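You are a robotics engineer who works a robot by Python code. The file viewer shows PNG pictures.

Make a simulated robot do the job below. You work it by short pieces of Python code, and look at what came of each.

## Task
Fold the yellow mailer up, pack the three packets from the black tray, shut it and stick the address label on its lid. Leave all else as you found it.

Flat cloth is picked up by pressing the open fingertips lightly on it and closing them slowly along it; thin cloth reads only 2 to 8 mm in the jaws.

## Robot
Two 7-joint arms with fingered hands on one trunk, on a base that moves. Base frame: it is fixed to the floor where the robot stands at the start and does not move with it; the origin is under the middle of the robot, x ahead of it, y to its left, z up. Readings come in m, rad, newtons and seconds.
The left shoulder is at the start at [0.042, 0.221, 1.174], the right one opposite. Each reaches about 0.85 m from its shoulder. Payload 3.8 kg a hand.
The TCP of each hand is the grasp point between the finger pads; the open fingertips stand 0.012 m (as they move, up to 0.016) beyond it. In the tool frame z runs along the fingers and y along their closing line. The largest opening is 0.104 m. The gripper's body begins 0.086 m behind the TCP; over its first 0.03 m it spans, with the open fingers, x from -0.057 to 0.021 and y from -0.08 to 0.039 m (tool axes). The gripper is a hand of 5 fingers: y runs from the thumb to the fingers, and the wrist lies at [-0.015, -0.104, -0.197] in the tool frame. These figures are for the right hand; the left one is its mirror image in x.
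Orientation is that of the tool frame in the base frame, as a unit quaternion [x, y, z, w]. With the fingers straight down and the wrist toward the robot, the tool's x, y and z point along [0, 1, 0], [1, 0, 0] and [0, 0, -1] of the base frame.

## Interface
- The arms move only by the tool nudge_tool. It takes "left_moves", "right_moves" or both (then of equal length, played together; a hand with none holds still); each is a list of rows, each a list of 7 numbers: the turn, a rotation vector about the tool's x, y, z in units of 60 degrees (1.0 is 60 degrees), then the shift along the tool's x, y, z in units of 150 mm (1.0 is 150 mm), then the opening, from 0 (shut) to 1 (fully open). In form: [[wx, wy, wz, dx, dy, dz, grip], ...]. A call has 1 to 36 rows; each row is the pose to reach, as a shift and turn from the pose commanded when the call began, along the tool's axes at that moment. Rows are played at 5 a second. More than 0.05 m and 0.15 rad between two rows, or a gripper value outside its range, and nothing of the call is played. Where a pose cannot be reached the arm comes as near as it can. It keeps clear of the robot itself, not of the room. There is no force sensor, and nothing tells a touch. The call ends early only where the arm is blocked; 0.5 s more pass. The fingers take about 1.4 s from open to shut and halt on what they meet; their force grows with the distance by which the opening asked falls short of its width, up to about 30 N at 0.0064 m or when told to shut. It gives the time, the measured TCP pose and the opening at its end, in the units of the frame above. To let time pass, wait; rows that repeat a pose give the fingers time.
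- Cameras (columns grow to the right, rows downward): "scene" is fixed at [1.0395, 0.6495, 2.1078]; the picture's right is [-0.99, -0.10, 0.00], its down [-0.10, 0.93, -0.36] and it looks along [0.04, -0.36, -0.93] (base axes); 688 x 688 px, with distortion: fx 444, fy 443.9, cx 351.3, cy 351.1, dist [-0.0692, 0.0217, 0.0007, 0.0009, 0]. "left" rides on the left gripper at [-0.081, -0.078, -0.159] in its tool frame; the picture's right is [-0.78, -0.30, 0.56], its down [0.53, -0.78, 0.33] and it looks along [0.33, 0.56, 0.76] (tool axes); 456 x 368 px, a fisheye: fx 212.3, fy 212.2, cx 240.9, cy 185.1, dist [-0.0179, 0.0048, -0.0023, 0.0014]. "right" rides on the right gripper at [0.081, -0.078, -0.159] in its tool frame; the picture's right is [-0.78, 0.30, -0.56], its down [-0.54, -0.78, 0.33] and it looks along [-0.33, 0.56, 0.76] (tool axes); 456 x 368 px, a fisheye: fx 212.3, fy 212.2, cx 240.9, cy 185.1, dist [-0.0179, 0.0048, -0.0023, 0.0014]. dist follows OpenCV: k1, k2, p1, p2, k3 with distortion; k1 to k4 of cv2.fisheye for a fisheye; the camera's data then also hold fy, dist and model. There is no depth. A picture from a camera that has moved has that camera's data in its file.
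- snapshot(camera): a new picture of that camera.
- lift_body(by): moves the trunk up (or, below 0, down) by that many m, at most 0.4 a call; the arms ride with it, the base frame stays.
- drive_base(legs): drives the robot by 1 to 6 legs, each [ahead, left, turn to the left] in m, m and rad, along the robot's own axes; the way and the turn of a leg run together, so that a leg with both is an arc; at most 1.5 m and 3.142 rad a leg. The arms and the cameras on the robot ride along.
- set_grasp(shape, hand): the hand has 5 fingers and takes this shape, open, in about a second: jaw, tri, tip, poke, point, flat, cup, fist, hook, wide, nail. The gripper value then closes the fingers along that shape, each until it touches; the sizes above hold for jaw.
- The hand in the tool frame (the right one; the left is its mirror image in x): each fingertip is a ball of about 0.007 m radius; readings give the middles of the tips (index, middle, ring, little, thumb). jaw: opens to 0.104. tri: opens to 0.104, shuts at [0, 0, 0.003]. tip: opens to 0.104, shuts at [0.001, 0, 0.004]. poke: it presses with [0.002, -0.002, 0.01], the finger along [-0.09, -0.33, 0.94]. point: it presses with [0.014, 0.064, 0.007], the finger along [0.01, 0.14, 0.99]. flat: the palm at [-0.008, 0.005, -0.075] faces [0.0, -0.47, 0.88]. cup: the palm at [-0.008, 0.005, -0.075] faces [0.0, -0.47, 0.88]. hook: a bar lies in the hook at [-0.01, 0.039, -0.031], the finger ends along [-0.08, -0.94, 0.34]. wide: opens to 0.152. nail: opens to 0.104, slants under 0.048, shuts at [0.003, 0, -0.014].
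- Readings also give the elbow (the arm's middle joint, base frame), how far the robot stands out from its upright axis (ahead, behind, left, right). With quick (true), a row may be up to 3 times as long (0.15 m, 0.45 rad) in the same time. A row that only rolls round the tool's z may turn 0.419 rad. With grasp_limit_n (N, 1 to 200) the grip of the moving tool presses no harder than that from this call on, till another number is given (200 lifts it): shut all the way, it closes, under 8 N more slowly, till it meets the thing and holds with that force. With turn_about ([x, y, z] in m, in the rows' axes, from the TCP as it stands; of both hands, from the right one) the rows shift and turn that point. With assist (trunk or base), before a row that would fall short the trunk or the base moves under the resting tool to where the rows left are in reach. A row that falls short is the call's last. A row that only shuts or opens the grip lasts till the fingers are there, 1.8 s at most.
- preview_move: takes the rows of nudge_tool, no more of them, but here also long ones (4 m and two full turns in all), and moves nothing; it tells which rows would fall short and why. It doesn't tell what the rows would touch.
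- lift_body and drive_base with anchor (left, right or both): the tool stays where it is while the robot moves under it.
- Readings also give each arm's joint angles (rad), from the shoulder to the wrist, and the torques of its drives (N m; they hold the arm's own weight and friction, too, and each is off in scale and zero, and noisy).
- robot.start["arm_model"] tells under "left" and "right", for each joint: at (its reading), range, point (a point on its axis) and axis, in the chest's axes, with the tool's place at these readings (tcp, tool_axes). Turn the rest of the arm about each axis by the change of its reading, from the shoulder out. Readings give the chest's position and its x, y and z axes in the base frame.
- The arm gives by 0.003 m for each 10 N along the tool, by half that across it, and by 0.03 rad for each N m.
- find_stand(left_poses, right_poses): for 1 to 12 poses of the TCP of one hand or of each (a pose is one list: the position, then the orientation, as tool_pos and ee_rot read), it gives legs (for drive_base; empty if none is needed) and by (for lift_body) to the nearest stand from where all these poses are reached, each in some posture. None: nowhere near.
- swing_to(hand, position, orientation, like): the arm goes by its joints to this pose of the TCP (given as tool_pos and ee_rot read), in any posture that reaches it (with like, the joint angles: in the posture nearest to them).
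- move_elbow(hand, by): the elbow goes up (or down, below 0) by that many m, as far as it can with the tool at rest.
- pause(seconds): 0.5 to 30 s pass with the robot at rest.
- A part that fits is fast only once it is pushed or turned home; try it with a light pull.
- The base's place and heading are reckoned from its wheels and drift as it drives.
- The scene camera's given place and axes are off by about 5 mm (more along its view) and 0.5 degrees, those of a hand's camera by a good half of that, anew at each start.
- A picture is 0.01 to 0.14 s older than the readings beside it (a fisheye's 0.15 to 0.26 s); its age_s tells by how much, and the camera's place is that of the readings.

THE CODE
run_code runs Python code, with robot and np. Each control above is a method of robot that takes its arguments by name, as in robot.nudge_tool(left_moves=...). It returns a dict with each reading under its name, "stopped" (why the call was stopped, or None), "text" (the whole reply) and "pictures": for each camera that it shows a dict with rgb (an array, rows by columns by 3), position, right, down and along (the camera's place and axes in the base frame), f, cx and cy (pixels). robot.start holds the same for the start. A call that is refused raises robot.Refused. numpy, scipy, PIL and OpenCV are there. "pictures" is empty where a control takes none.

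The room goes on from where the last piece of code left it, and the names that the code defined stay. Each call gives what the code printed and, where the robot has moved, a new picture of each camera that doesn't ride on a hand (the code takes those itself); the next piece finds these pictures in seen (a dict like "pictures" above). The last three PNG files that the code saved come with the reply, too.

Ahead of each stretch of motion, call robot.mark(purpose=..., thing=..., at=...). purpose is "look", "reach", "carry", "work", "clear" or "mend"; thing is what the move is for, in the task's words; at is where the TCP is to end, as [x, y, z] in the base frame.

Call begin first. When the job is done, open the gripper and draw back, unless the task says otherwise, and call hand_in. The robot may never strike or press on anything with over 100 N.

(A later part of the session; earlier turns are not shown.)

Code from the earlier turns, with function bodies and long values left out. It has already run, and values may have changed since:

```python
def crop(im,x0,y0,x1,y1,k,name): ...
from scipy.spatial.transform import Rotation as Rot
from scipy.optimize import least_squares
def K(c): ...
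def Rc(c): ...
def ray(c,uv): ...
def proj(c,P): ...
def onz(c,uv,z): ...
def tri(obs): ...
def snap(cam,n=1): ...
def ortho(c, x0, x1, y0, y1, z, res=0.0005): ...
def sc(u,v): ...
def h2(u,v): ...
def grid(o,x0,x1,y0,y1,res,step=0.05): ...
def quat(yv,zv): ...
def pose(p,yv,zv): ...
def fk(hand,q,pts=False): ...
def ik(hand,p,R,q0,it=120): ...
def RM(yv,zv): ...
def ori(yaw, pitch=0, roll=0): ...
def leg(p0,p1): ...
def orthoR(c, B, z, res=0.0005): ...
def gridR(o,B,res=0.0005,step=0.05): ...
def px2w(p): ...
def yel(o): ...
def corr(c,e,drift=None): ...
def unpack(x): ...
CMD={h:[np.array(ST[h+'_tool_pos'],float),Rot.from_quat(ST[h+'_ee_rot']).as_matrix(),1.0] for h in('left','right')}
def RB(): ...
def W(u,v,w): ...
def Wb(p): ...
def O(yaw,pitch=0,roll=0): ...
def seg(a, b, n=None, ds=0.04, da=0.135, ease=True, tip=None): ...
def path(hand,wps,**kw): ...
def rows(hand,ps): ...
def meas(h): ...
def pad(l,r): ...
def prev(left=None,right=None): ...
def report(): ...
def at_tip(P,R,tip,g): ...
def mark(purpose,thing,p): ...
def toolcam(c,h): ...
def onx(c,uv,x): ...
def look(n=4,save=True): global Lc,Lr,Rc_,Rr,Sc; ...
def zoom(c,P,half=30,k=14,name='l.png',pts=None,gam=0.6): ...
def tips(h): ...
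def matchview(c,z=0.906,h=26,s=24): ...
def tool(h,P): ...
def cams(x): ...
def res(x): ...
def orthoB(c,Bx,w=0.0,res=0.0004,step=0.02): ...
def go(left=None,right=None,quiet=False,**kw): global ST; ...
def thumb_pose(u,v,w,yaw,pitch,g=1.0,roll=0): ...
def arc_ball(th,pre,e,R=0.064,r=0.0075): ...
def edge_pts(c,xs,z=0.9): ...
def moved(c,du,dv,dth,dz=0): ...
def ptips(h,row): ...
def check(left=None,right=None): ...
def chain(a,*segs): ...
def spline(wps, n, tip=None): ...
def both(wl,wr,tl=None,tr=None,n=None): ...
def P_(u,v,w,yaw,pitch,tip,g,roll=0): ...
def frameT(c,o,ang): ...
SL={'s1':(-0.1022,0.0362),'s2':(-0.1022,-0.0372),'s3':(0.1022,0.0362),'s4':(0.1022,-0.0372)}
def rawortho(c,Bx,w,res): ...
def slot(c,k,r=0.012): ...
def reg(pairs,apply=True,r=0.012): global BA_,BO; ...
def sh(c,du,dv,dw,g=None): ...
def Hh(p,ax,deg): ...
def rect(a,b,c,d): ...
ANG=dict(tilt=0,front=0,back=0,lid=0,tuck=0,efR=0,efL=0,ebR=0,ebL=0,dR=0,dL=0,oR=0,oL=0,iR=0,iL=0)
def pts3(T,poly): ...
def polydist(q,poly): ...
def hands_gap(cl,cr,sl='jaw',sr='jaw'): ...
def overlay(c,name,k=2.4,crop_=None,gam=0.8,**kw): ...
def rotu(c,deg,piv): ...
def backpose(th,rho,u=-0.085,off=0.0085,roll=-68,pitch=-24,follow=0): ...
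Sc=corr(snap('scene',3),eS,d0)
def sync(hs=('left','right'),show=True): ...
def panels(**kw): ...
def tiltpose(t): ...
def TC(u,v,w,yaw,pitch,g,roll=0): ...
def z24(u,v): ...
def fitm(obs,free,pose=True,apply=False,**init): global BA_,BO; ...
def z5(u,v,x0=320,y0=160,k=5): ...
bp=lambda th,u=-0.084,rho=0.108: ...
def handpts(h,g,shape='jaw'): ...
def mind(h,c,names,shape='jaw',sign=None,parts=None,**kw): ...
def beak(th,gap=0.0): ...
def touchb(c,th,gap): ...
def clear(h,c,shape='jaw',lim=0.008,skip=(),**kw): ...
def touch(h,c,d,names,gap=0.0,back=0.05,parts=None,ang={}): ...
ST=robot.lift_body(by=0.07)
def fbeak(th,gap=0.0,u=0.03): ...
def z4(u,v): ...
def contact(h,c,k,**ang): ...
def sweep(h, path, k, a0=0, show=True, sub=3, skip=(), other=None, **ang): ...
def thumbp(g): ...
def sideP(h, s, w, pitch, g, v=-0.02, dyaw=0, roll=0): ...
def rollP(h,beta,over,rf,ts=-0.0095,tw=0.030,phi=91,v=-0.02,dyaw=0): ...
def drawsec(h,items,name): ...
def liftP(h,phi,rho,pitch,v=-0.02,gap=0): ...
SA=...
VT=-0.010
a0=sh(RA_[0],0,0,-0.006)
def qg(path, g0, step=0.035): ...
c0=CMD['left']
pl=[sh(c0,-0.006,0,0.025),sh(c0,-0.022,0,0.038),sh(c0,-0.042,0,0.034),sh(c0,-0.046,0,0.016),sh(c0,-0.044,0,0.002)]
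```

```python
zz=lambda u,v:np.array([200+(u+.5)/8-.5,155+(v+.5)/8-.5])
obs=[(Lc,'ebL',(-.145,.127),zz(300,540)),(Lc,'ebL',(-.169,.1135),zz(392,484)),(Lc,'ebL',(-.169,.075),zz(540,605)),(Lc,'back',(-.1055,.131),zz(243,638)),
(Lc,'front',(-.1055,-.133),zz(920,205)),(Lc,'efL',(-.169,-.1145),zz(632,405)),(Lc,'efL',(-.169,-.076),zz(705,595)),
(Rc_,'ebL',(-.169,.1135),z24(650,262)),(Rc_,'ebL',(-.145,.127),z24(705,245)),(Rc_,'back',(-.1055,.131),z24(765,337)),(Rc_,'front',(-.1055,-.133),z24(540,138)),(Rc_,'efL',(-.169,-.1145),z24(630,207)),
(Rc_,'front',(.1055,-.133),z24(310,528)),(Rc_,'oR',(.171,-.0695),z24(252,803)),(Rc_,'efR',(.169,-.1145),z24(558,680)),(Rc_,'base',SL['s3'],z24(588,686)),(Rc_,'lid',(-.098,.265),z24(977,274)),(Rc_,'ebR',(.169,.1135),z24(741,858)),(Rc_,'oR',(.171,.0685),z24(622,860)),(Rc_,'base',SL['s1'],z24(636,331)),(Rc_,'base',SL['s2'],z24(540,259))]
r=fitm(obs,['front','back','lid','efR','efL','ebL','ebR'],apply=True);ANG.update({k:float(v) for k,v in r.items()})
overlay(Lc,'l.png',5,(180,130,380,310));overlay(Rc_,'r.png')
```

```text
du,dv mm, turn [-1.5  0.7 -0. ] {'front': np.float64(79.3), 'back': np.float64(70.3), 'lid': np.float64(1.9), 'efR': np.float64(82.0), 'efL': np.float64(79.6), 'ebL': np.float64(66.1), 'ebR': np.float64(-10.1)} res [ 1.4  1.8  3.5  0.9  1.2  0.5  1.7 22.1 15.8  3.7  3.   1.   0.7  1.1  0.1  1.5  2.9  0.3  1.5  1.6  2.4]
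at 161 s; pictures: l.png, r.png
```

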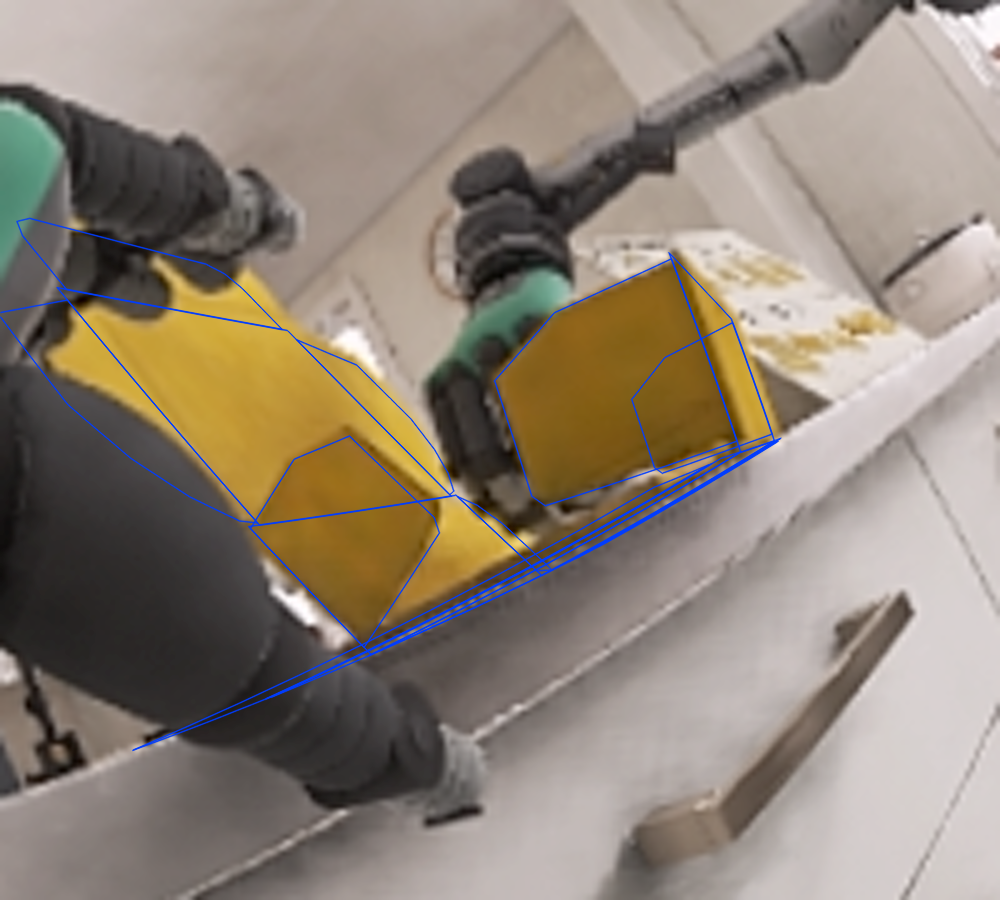

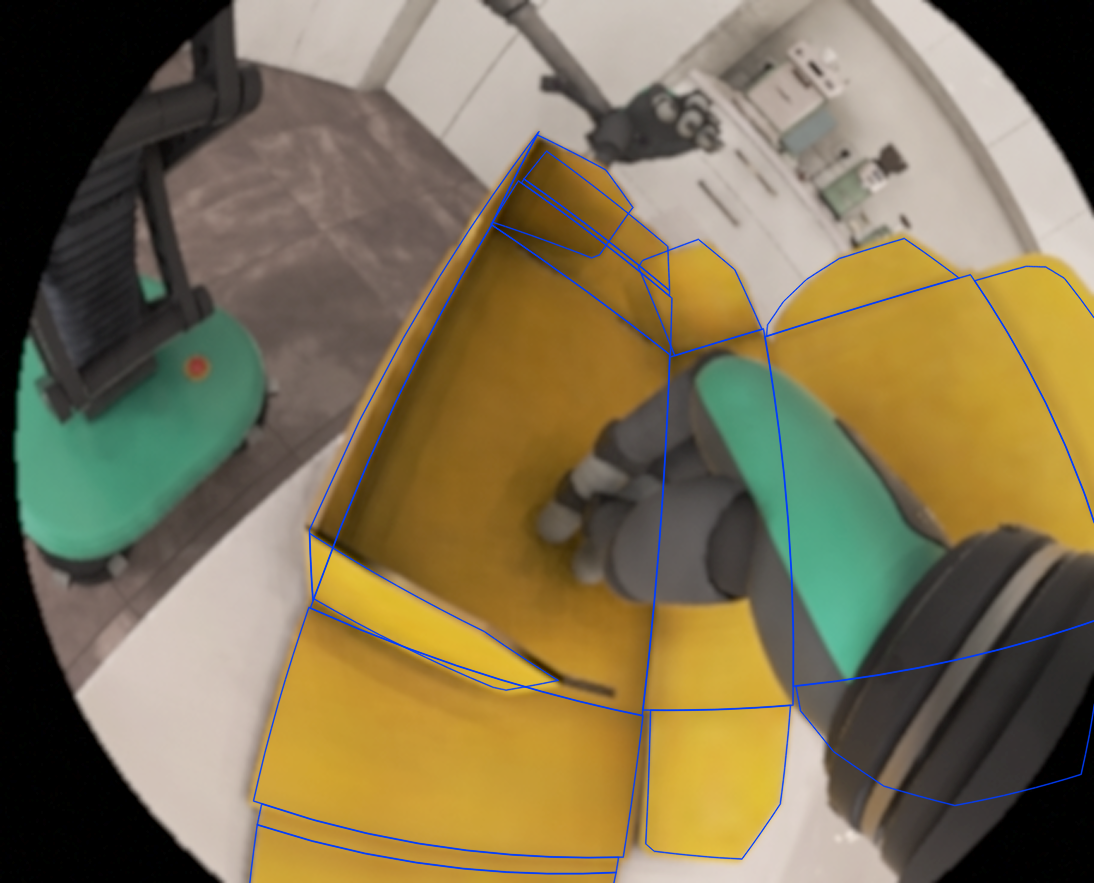

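```python
RA_=[liftP('left',*a,v=VT) for a in SA]
a0=sh(RA_[0],0,0,-0.005)
a9=sideP('left',-0.0100,0.041,73,1.0,VT)
print(clear('left',a9,oL=90,efL=90,ebL=90,lim=0.012))
pl=[sh(a0,-0.024,0,0),a0]+RA_[1:]+[a9]
mark('work','yellow mailer (raise left side)',a9[0])
if check(pl): go(pl)
print(ST['left_fingertips'],Wb(tips('left')))
look(1,False);look(3,False)
A=dict(oL=90,efL=90,ebL=90)
overlay(Lc,'l.png',**A);overlay(Rc_,'r.png',**A);overlay(Sc,'a.png',5,(320,160,520,320),**A)
```

```text
['thumb-efL(out) 4', 'thumb-oL(out) 2', 'index-iL(out) 10']
t 163.6
left box [-0.1028 -0.0104  0.0987] err [ 0.0007 -0.0004 -0.0001] rot [ 0.0018  0.0044 -0.0028] w 0.093 q [0.133, 0.332, -0.066, 1.538, 2.267, -1.196, -1.679] tq [9.01, 2.46, 2.39, 6.24, 0.98, -0.18, -0.05]
right box [0.0512 0.0078 0.0143] err [ 0.0025 -0.0007  0.0098] rot [ 0.0009  0.0051 -0.0017] w 0.0 q [1.012, 0.332, -0.878, 1.031, -1.56, 1.417, 1.759] tq [8.54, -2.03, 0.25, 2.52, -0.46, -0.7, -0.22]
[[-0.0069, 0.0572, 0.0032], [0.0109, 0.0592, 0.0037], [0.0284, 0.0597, -0.0002], [0.0423, 0.0544, -0.0179], [0.0004, -0.0554, 0.0025]] [[-0.0828 -0.0174  0.1524]
 [-0.0816  0.0004  0.1542]
 [-0.0852  0.0179  0.1558]
 [-0.1036  0.0318  0.156 ]
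 [-0.1168 -0.0098  0.0451]]
at 164 s; pictures: scene, l.png, r.png, a.png
```

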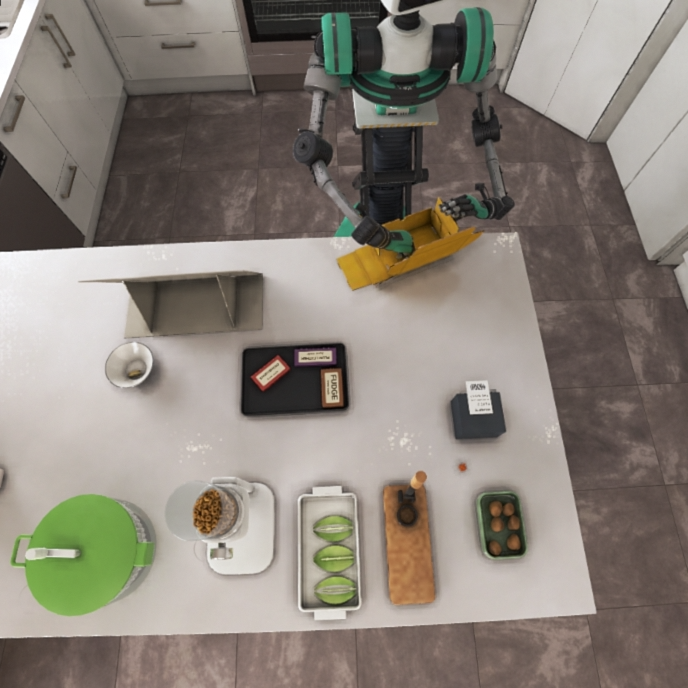

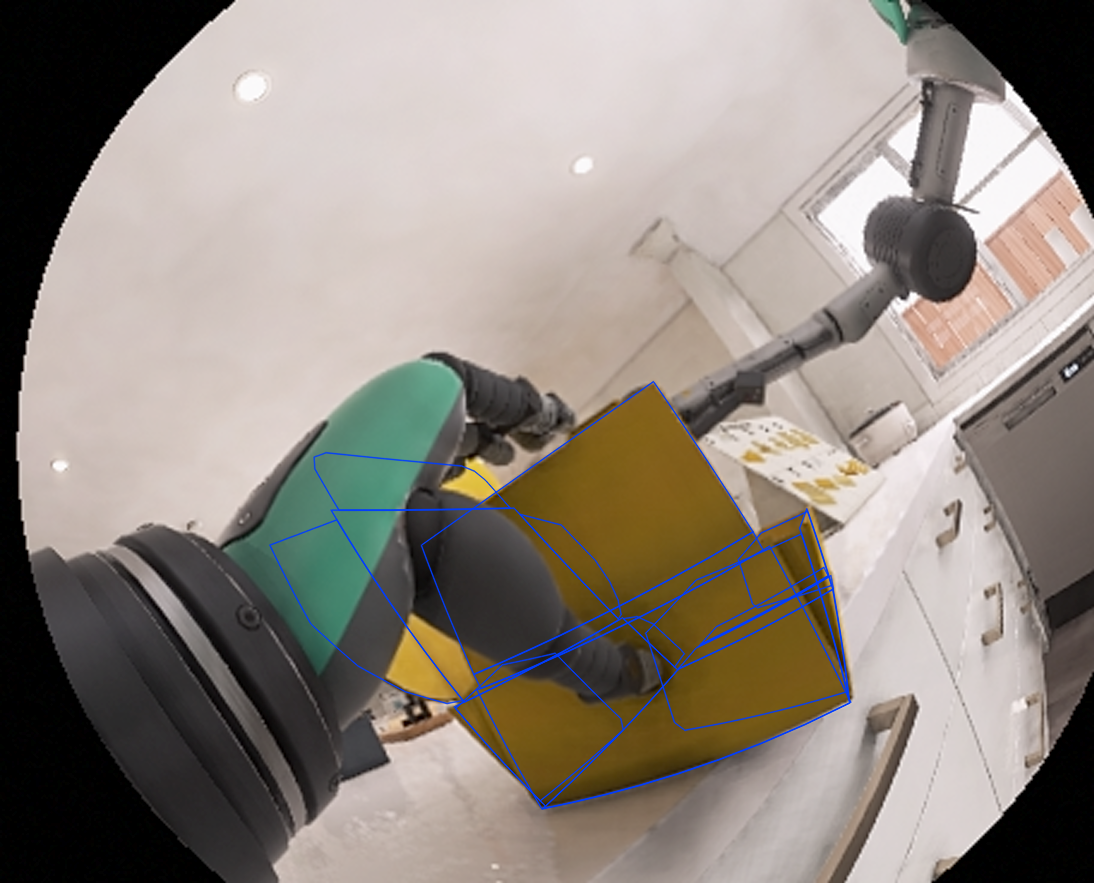

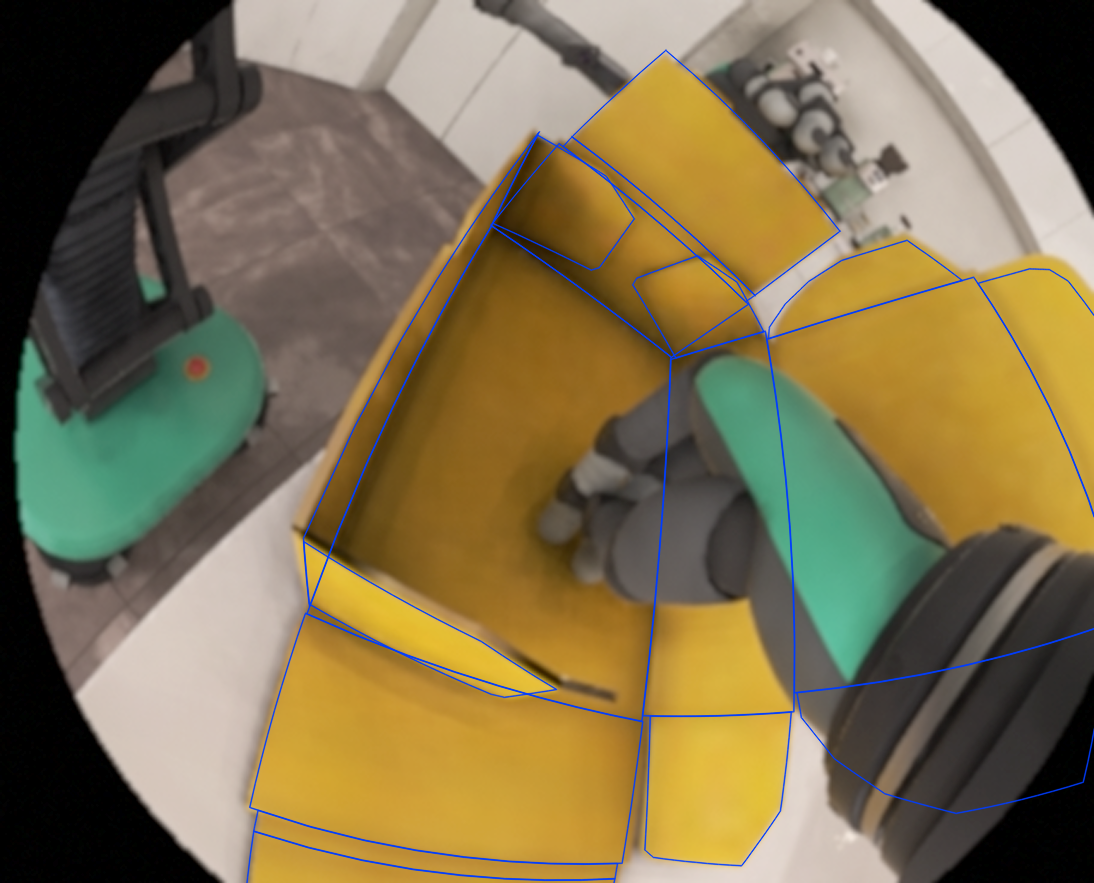

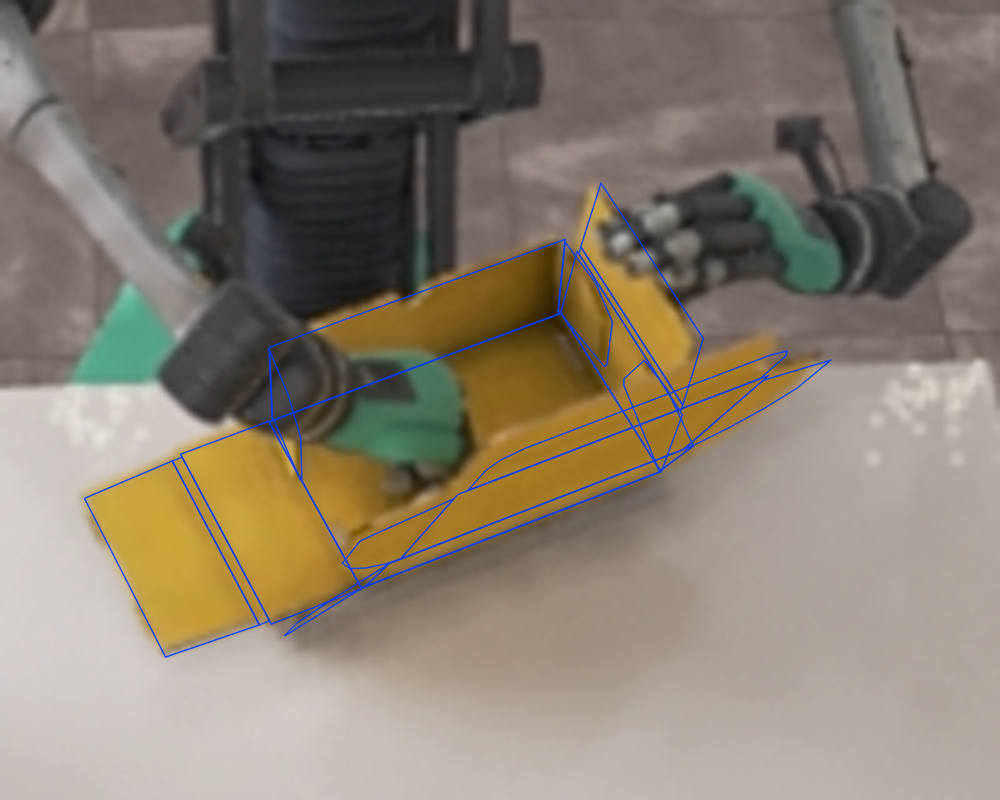

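```python
def edgeP(h,beta,over,e,tw,ts=-0.0100,phi=91,v=VT):
    n='L' if h=='left' else 'R';sg=-1 if h=='left' else 1
    E=pts3(panels(**{'o'+n:phi,'i'+n:beta})['i'+n][0],[(sg*(0.241-over),v)])[0]+[0,0,0.0015];E=np.array([0.108-sg*E[0],E[2]])
    def f(x):
        p,g=x;o=0.007+0.052*g-0.0015;tip=np.array([o,0.003]);mcp=np.array([0.029,-0.081]);d=(mcp-tip)/np.linalg.norm(mcp-tip)
        m=tip+d*e+np.array([d[1],-d[0]])*0.008-thumbp(g)[1:]
        t=np.radians(p);return np.array([ts,tw])+m[0]*np.array([np.cos(t),np.sin(t)])+m[1]*np.array([np.sin(t),-np.cos(t)])-E
    s=least_squares(f,[60,0.9],x_scale=[50,1]);p,g=s.x
    return sideP(h,ts,tw,p,float(min(g,1)),v),p,g
B1=[];it=[]
for b,o,e,tw in [(0,0,0.022,0.033),(10,0.003,0.022,0.0315),(22,0.005,0.021,0.032),(36,0.005,0.018,0.033),(52,0.003,0.011,0.033)]:
    c,p,g=edgeP('left',b,o,e,tw);B1.append(c);it.append((c,dict(oL=91,iL=b)));print(b,round(p),round(g,2),Wb(c[0]),contact('left',c,'iL',oL=91,iL=b)[:2])
for b,o,rf,tw in [(70,0.002,0.066,0.033),(88,0.001,0.056,0.031)]:
    c,p,g,f=rollP('left',b,o,rf,tw=tw,ts=-0.0100,v=VT);B1.append(c);it.append((c,dict(oL=91,iL=b)));print(b,round(p),round(g,2),Wb(c[0]))
drawsec('left',it,'a.png')
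B1=qg(B1,1.0);print([round(c[2],3) for c in B1],check(B1))
```

```text
0 73 0.99 [-0.1035 -0.01    0.0902] (np.float64(0.0014546799358247779), np.str_('index'))
10 66 0.98 [-0.0974 -0.01    0.0864] (np.float64(-0.0015676940741894498), np.str_('index'))
22 59 0.95 [-0.0913 -0.01    0.0826] (np.float64(-0.003573024999722571), np.str_('index'))
36 52 0.93 [-0.0857 -0.01    0.0786] (np.float64(-0.003217586056858707), np.str_('index'))
52 45 0.91 [-0.0816 -0.01    0.074 ] (np.float64(-0.0008663849934516622), np.str_('index'))
70 42 0.79 [-0.0838 -0.01    0.0675]
88 35 0.66 [-0.0851 -0.01    0.0573]
[1.0, 1.0, 0.954, 0.954, 0.908, 0.789, 0.664] True
at 166 s; pictures: scene, a.png
```

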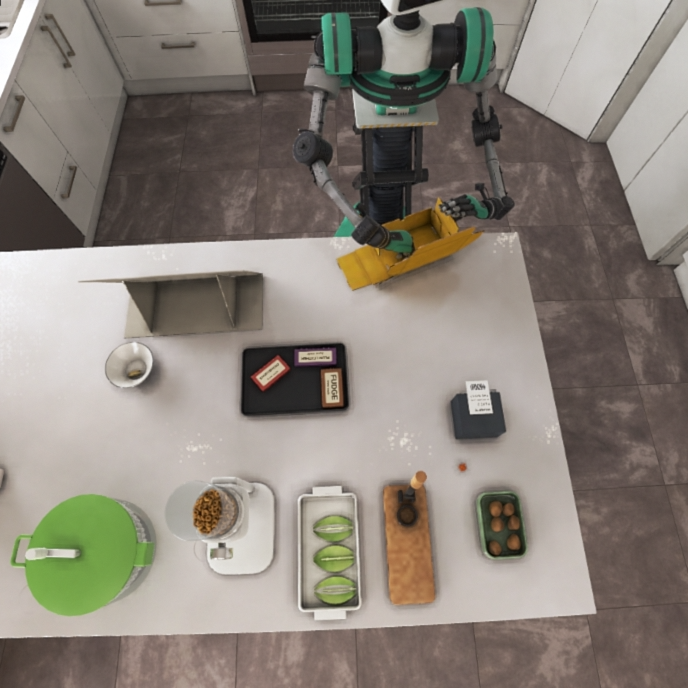

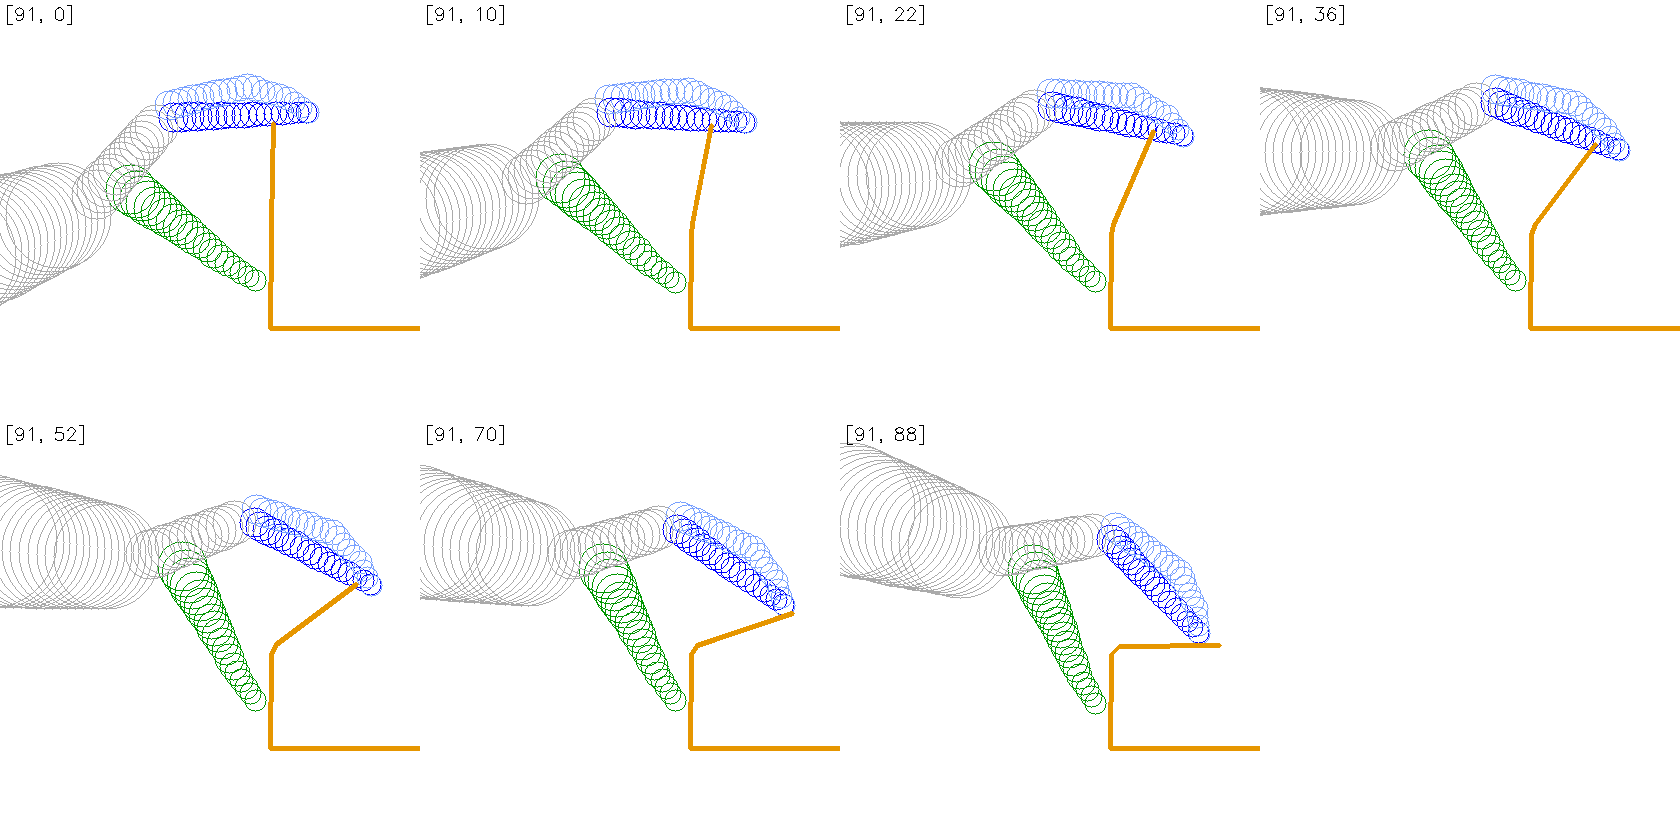

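```python
mark('work','yellow mailer (roll left inner wall)',W(-0.104,VT,0.027))
go(B1[:5])
print(ST['left_fingertips'],Wb(tips('left')))
look(1,False);look(3,False)
A=dict(oL=91,iL=52,efL=90,ebL=90)
overlay(Lc,'l.png',**A);overlay(Rc_,'r.png',**A)
```

```text
t 167.7
left box [-0.0824 -0.0089  0.0765] err [-0.0008  0.0011  0.0025] rot [-0.0009  0.0029 -0.001 ] w 0.0917 q [0.25, 0.602, -0.311, 1.742, 1.909, -0.92, -1.258] tq [6.32, 5.32, 3.37, 3.64, -0.28, 0.02, -0.24]
right box [0.0499 0.0076 0.0141] err [ 0.0012 -0.0009  0.0096] rot [ 0.0035  0.0042 -0.0035] w 0.0 q [1.011, 0.33, -0.88, 1.03, -1.56, 1.414, 1.758] tq [9.7, -0.88, 0.76, 1.93, -0.54, -0.22, -0.17]
[[-0.0054, 0.054, 0.0037], [0.0111, 0.0538, 0.0042], [0.0264, 0.0556, -0.0005], [0.043, 0.0541, -0.0171], [-0.0012, -0.0525, 0.0026]] [[-0.0416 -0.0143  0.1121]
 [-0.0414  0.0022  0.1116]
 [-0.0434  0.0175  0.1162]
 [-0.0562  0.0342  0.1268]
 [-0.1176 -0.0101  0.0375]]
at 168 s; pictures: scene, l.png, r.png
```

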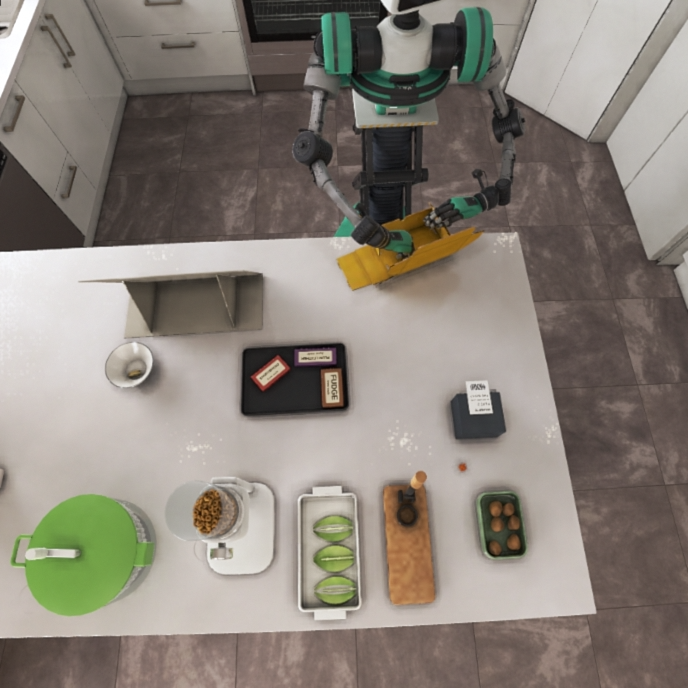

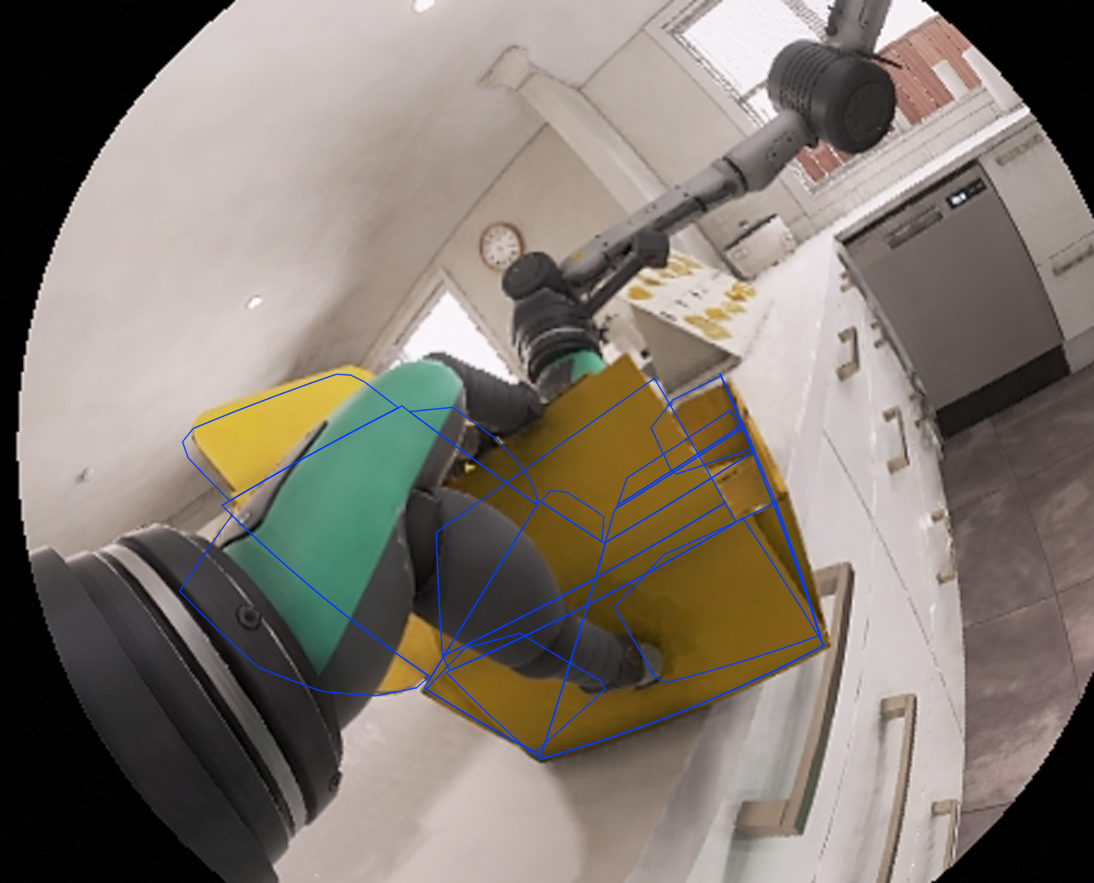

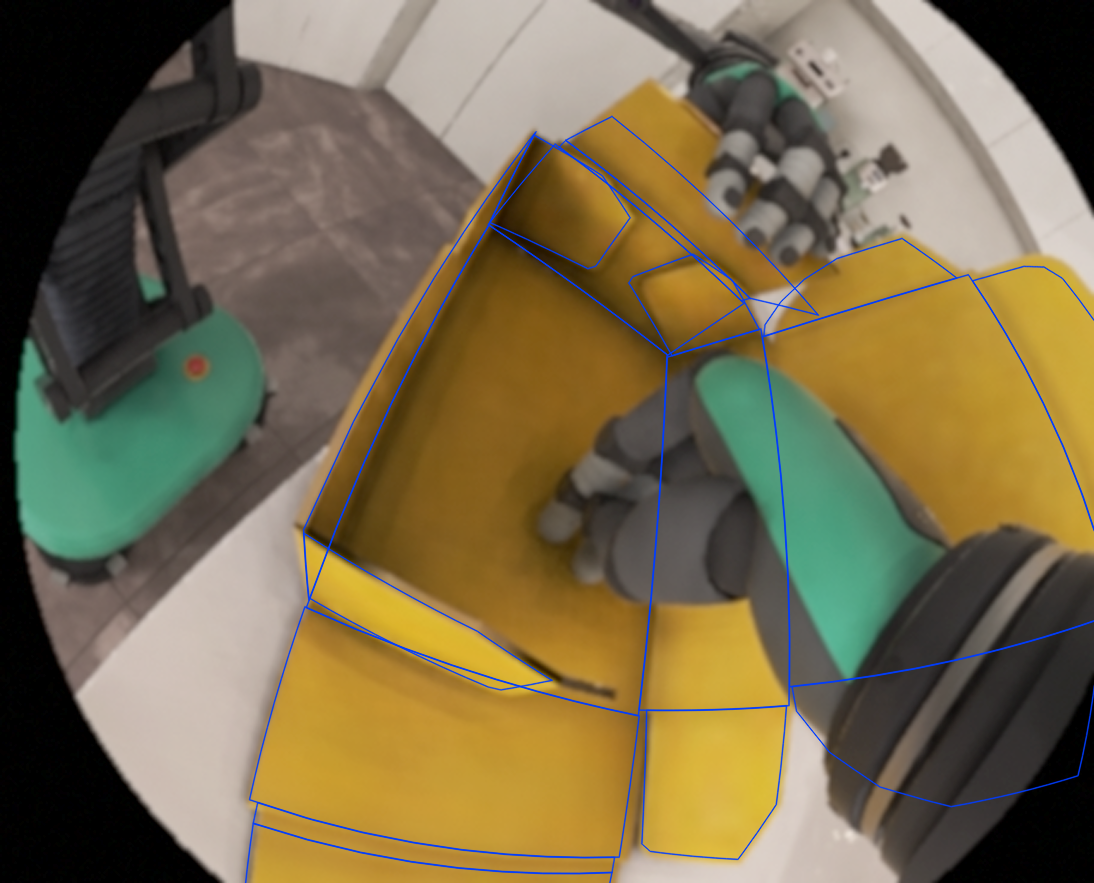

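```python
obs=[(Lc,'iL',(-.241,-.064),z24(626,355)),(Rc_,'iL',(-.241,-.064),z24(651,80)),(Rc_,'iL',(-.241,.063),z24(836,268)),(Lc,'oL',(-.171,-.0695),z24(745,517)),(Lc,'oL',(-.108,-.0695),z24(828,645)),(Lc,'oL',(-.108,.0685),z24(540,760)),(Rc_,'oR',(.171,-.0695),z24(248,803)),(Rc_,'base',SL['s3'],z24(588,688))]
r=fitm(obs,['oL','iL'],oL=91,iL=30)
lm=[*meas('left'),0.91];print(contact('left',lm,'iL',oL=r['oL'],iL=r['iL']))
zoom(Rc_,(315,80),55,10,'r.png')
```

```text
du,dv mm, turn [0.1 0.  0.3] {'oL': np.float64(89.3), 'iL': np.float64(32.2)} res [2.  3.9 1.5 0.6 1.4 0.4 1.8 2.4]
(np.float64(-0.004355748554843597), np.str_('index'), array([-0.0736, -0.0166,  0.1295]), array([-0.2457, -0.0166, -0.0016]))
r.png origin 260 25 k 10
at 168 s; pictures: r.png
```

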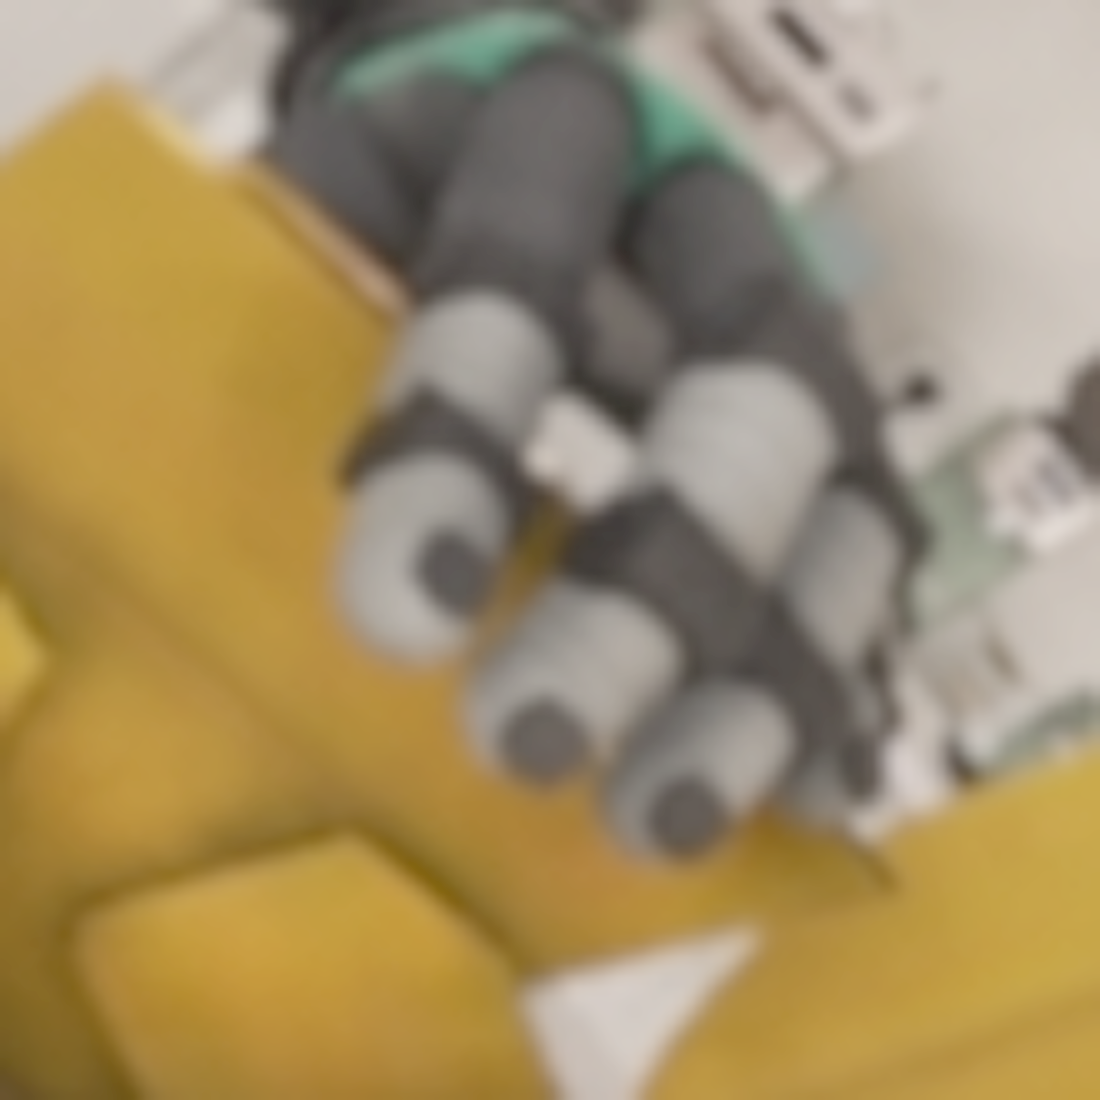

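```python
P1=[sideP('left',-0.0100,tw,p,g,VT) for p,g,tw in [(52,1,0.037),(60,1,0.039),(68,1,0.041),(76,1,0.042),(81,0.86,0.042),(80,0.73,0.042)]]
P2=[];it=[(P1[3],dict(oL=90,iL=16)),(P1[4],dict(oL=90,iL=16)),(P1[5],dict(oL=90,iL=16))]
for b,o,rf,tw in [(20,0.001,0.059,0.041),(32,0.001,0.058,0.040),(45,0.001,0.057,0.038),(59,0.001,0.056,0.036),(74,0.001,0.054,0.034),(90,0.001,0.052,0.032),(106,0.001,0.049,0.030)]:
    c,p,g,f=rollP('left',b,o,rf,tw=tw,ts=-0.0100,v=VT);P2.append(c);it.append((c,dict(oL=91,iL=b)));print(b,round(p),round(g,2),Wb(c[0]),clear('left',c,oL=91,iL=b,skip=('iL','efL','oL')))
drawsec('left',it,'a.png')
PP=qg(P1+P2,CMD['left'][2]);print([round(c[2],3) for c in PP],[round(np.linalg.norm(Rot.from_matrix(a[1].T@b[1]).as_rotvec()),3) for a,b in zip([CMD['left']]+PP,PP)],check(PP))
```

```text
20 74 0.7 [-0.1089 -0.01    0.0842] []
32 66 0.71 [-0.1031 -0.01    0.0817] []
45 59 0.71 [-0.0975 -0.01    0.0775] []
59 51 0.7 [-0.0924 -0.01    0.0719] []
74 43 0.67 [-0.0889 -0.01    0.0648] []
90 34 0.62 [-0.0869 -0.01    0.0568] []
106 27 0.55 [-0.0874 -0.01    0.0491] []
[1, 1, 1, 1, 0.86, 0.73, 0.73, 0.73, 0.73, 0.73, 0.669, 0.619, 0.547] [np.float64(0.118), np.float64(0.14), np.float64(0.14), np.float64(0.14), np.float64(0.087), np.float64(0.017), np.float64(0.102), np.float64(0.134), np.float64(0.136), np.float64(0.141), np.float64(0.14), np.float64(0.145), np.float64(0.124)] True
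at 168 s; pictures: scene, a.png
```

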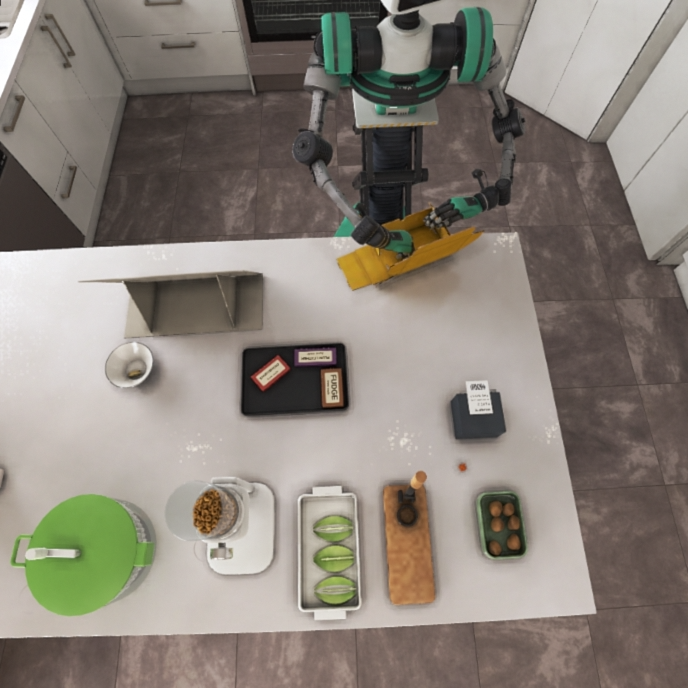

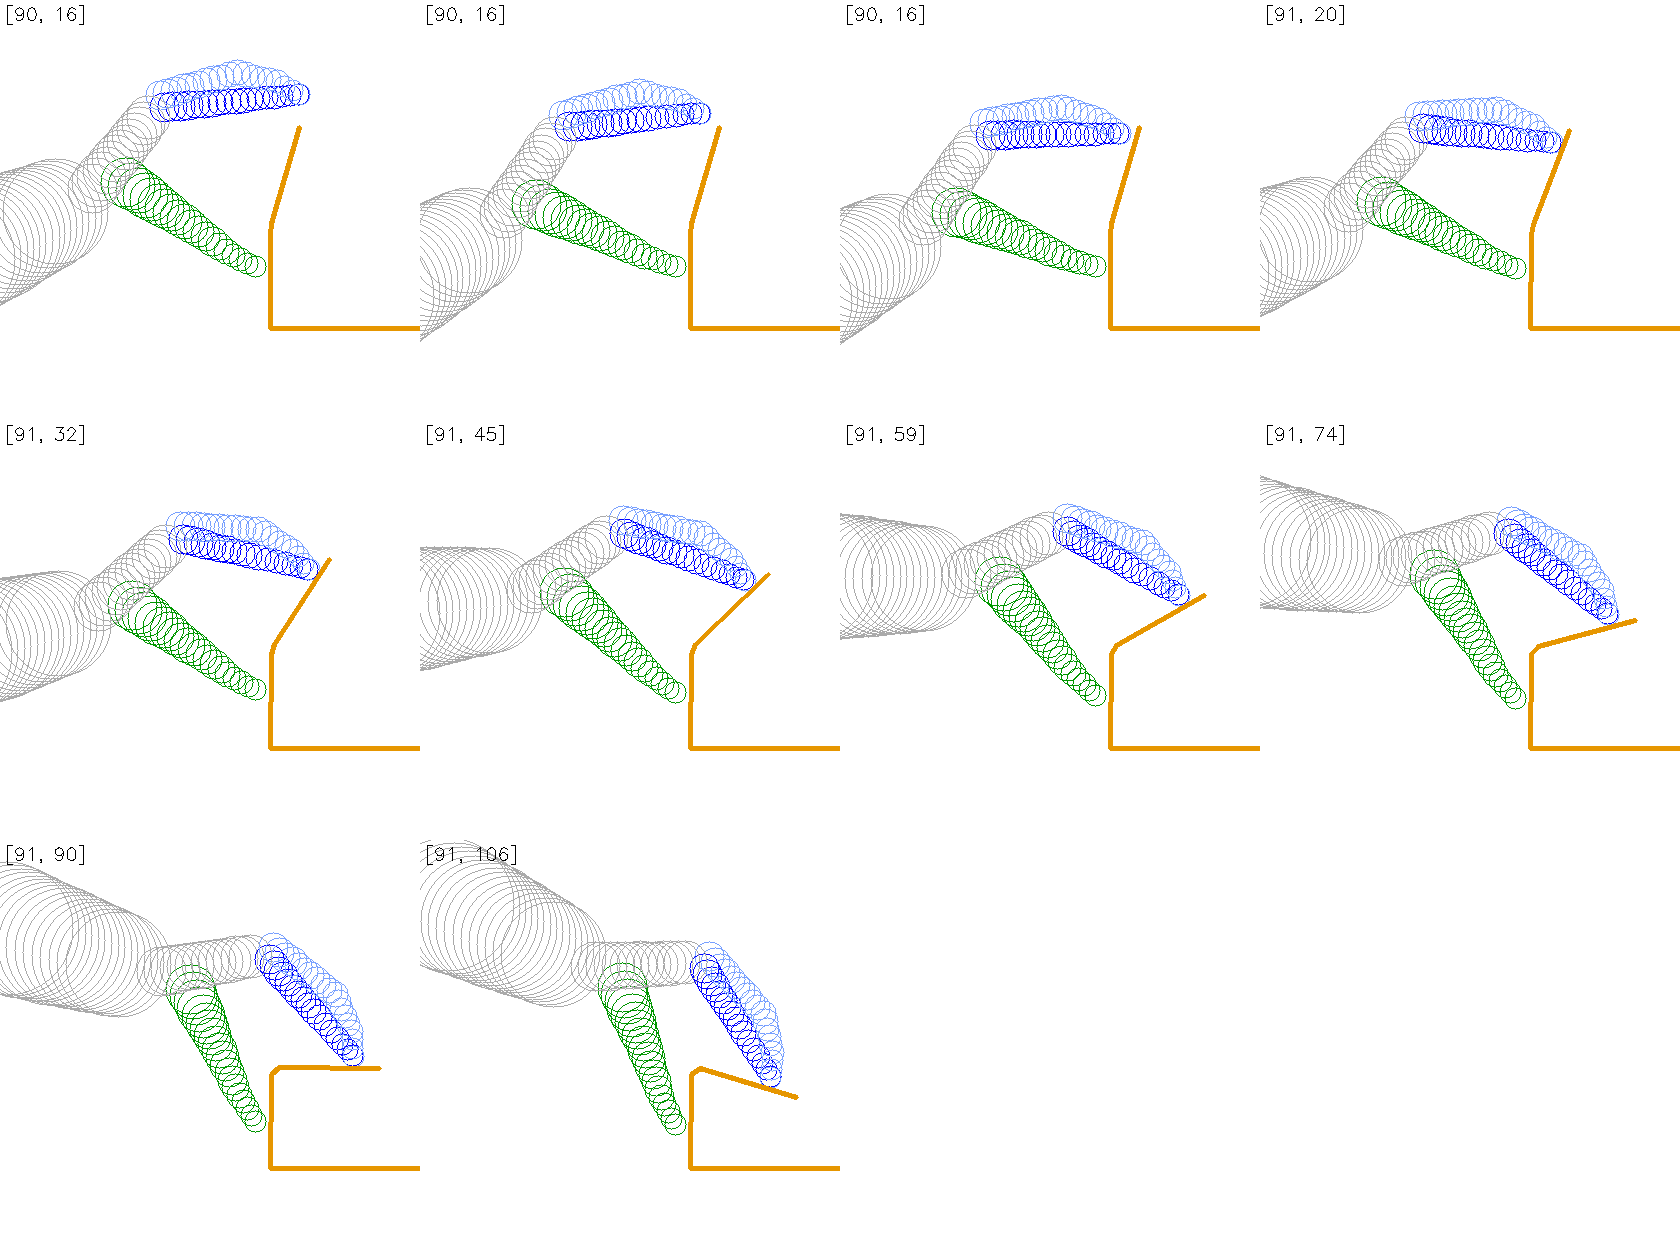

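```python
P1[-1]=sideP('left',-0.0100,0.042,80,0.70,VT)
go(P1,quiet=True);print(ST['left_fingertips'],Wb(tips('left')))
look(1,False);overlay(Rc_,'a.png',oL=90,iL=16,efL=90,ebL=90)
tp=Wb(tips('left'))
if tp[0,2]<0.133 and tp[1,2]<0.134:
    P2=qg(P2,0.70);go(P2);print(ST['left_fingertips'],Wb(tips('left')))
look(1,False);look(3,False)
A=dict(oL=91,iL=106,efL=90,ebL=90)
overlay(Lc,'l.png',**A);overlay(Rc_,'r.png',**A)
```

```text
[[-0.0055, 0.0482, 0.0044], [0.0105, 0.0448, 0.0043], [0.0272, 0.0483, 0.0], [0.0433, 0.0471, -0.0145], [-0.0007, -0.0475, 0.0026]] [[-0.1023 -0.0167  0.1342]
 [-0.1031 -0.0007  0.1309]
 [-0.1069  0.016   0.1351]
 [-0.1216  0.0319  0.1365]
 [-0.1206 -0.0119  0.0403]]
at 169 s; pictures: scene, a.png, l.png, r.png
```

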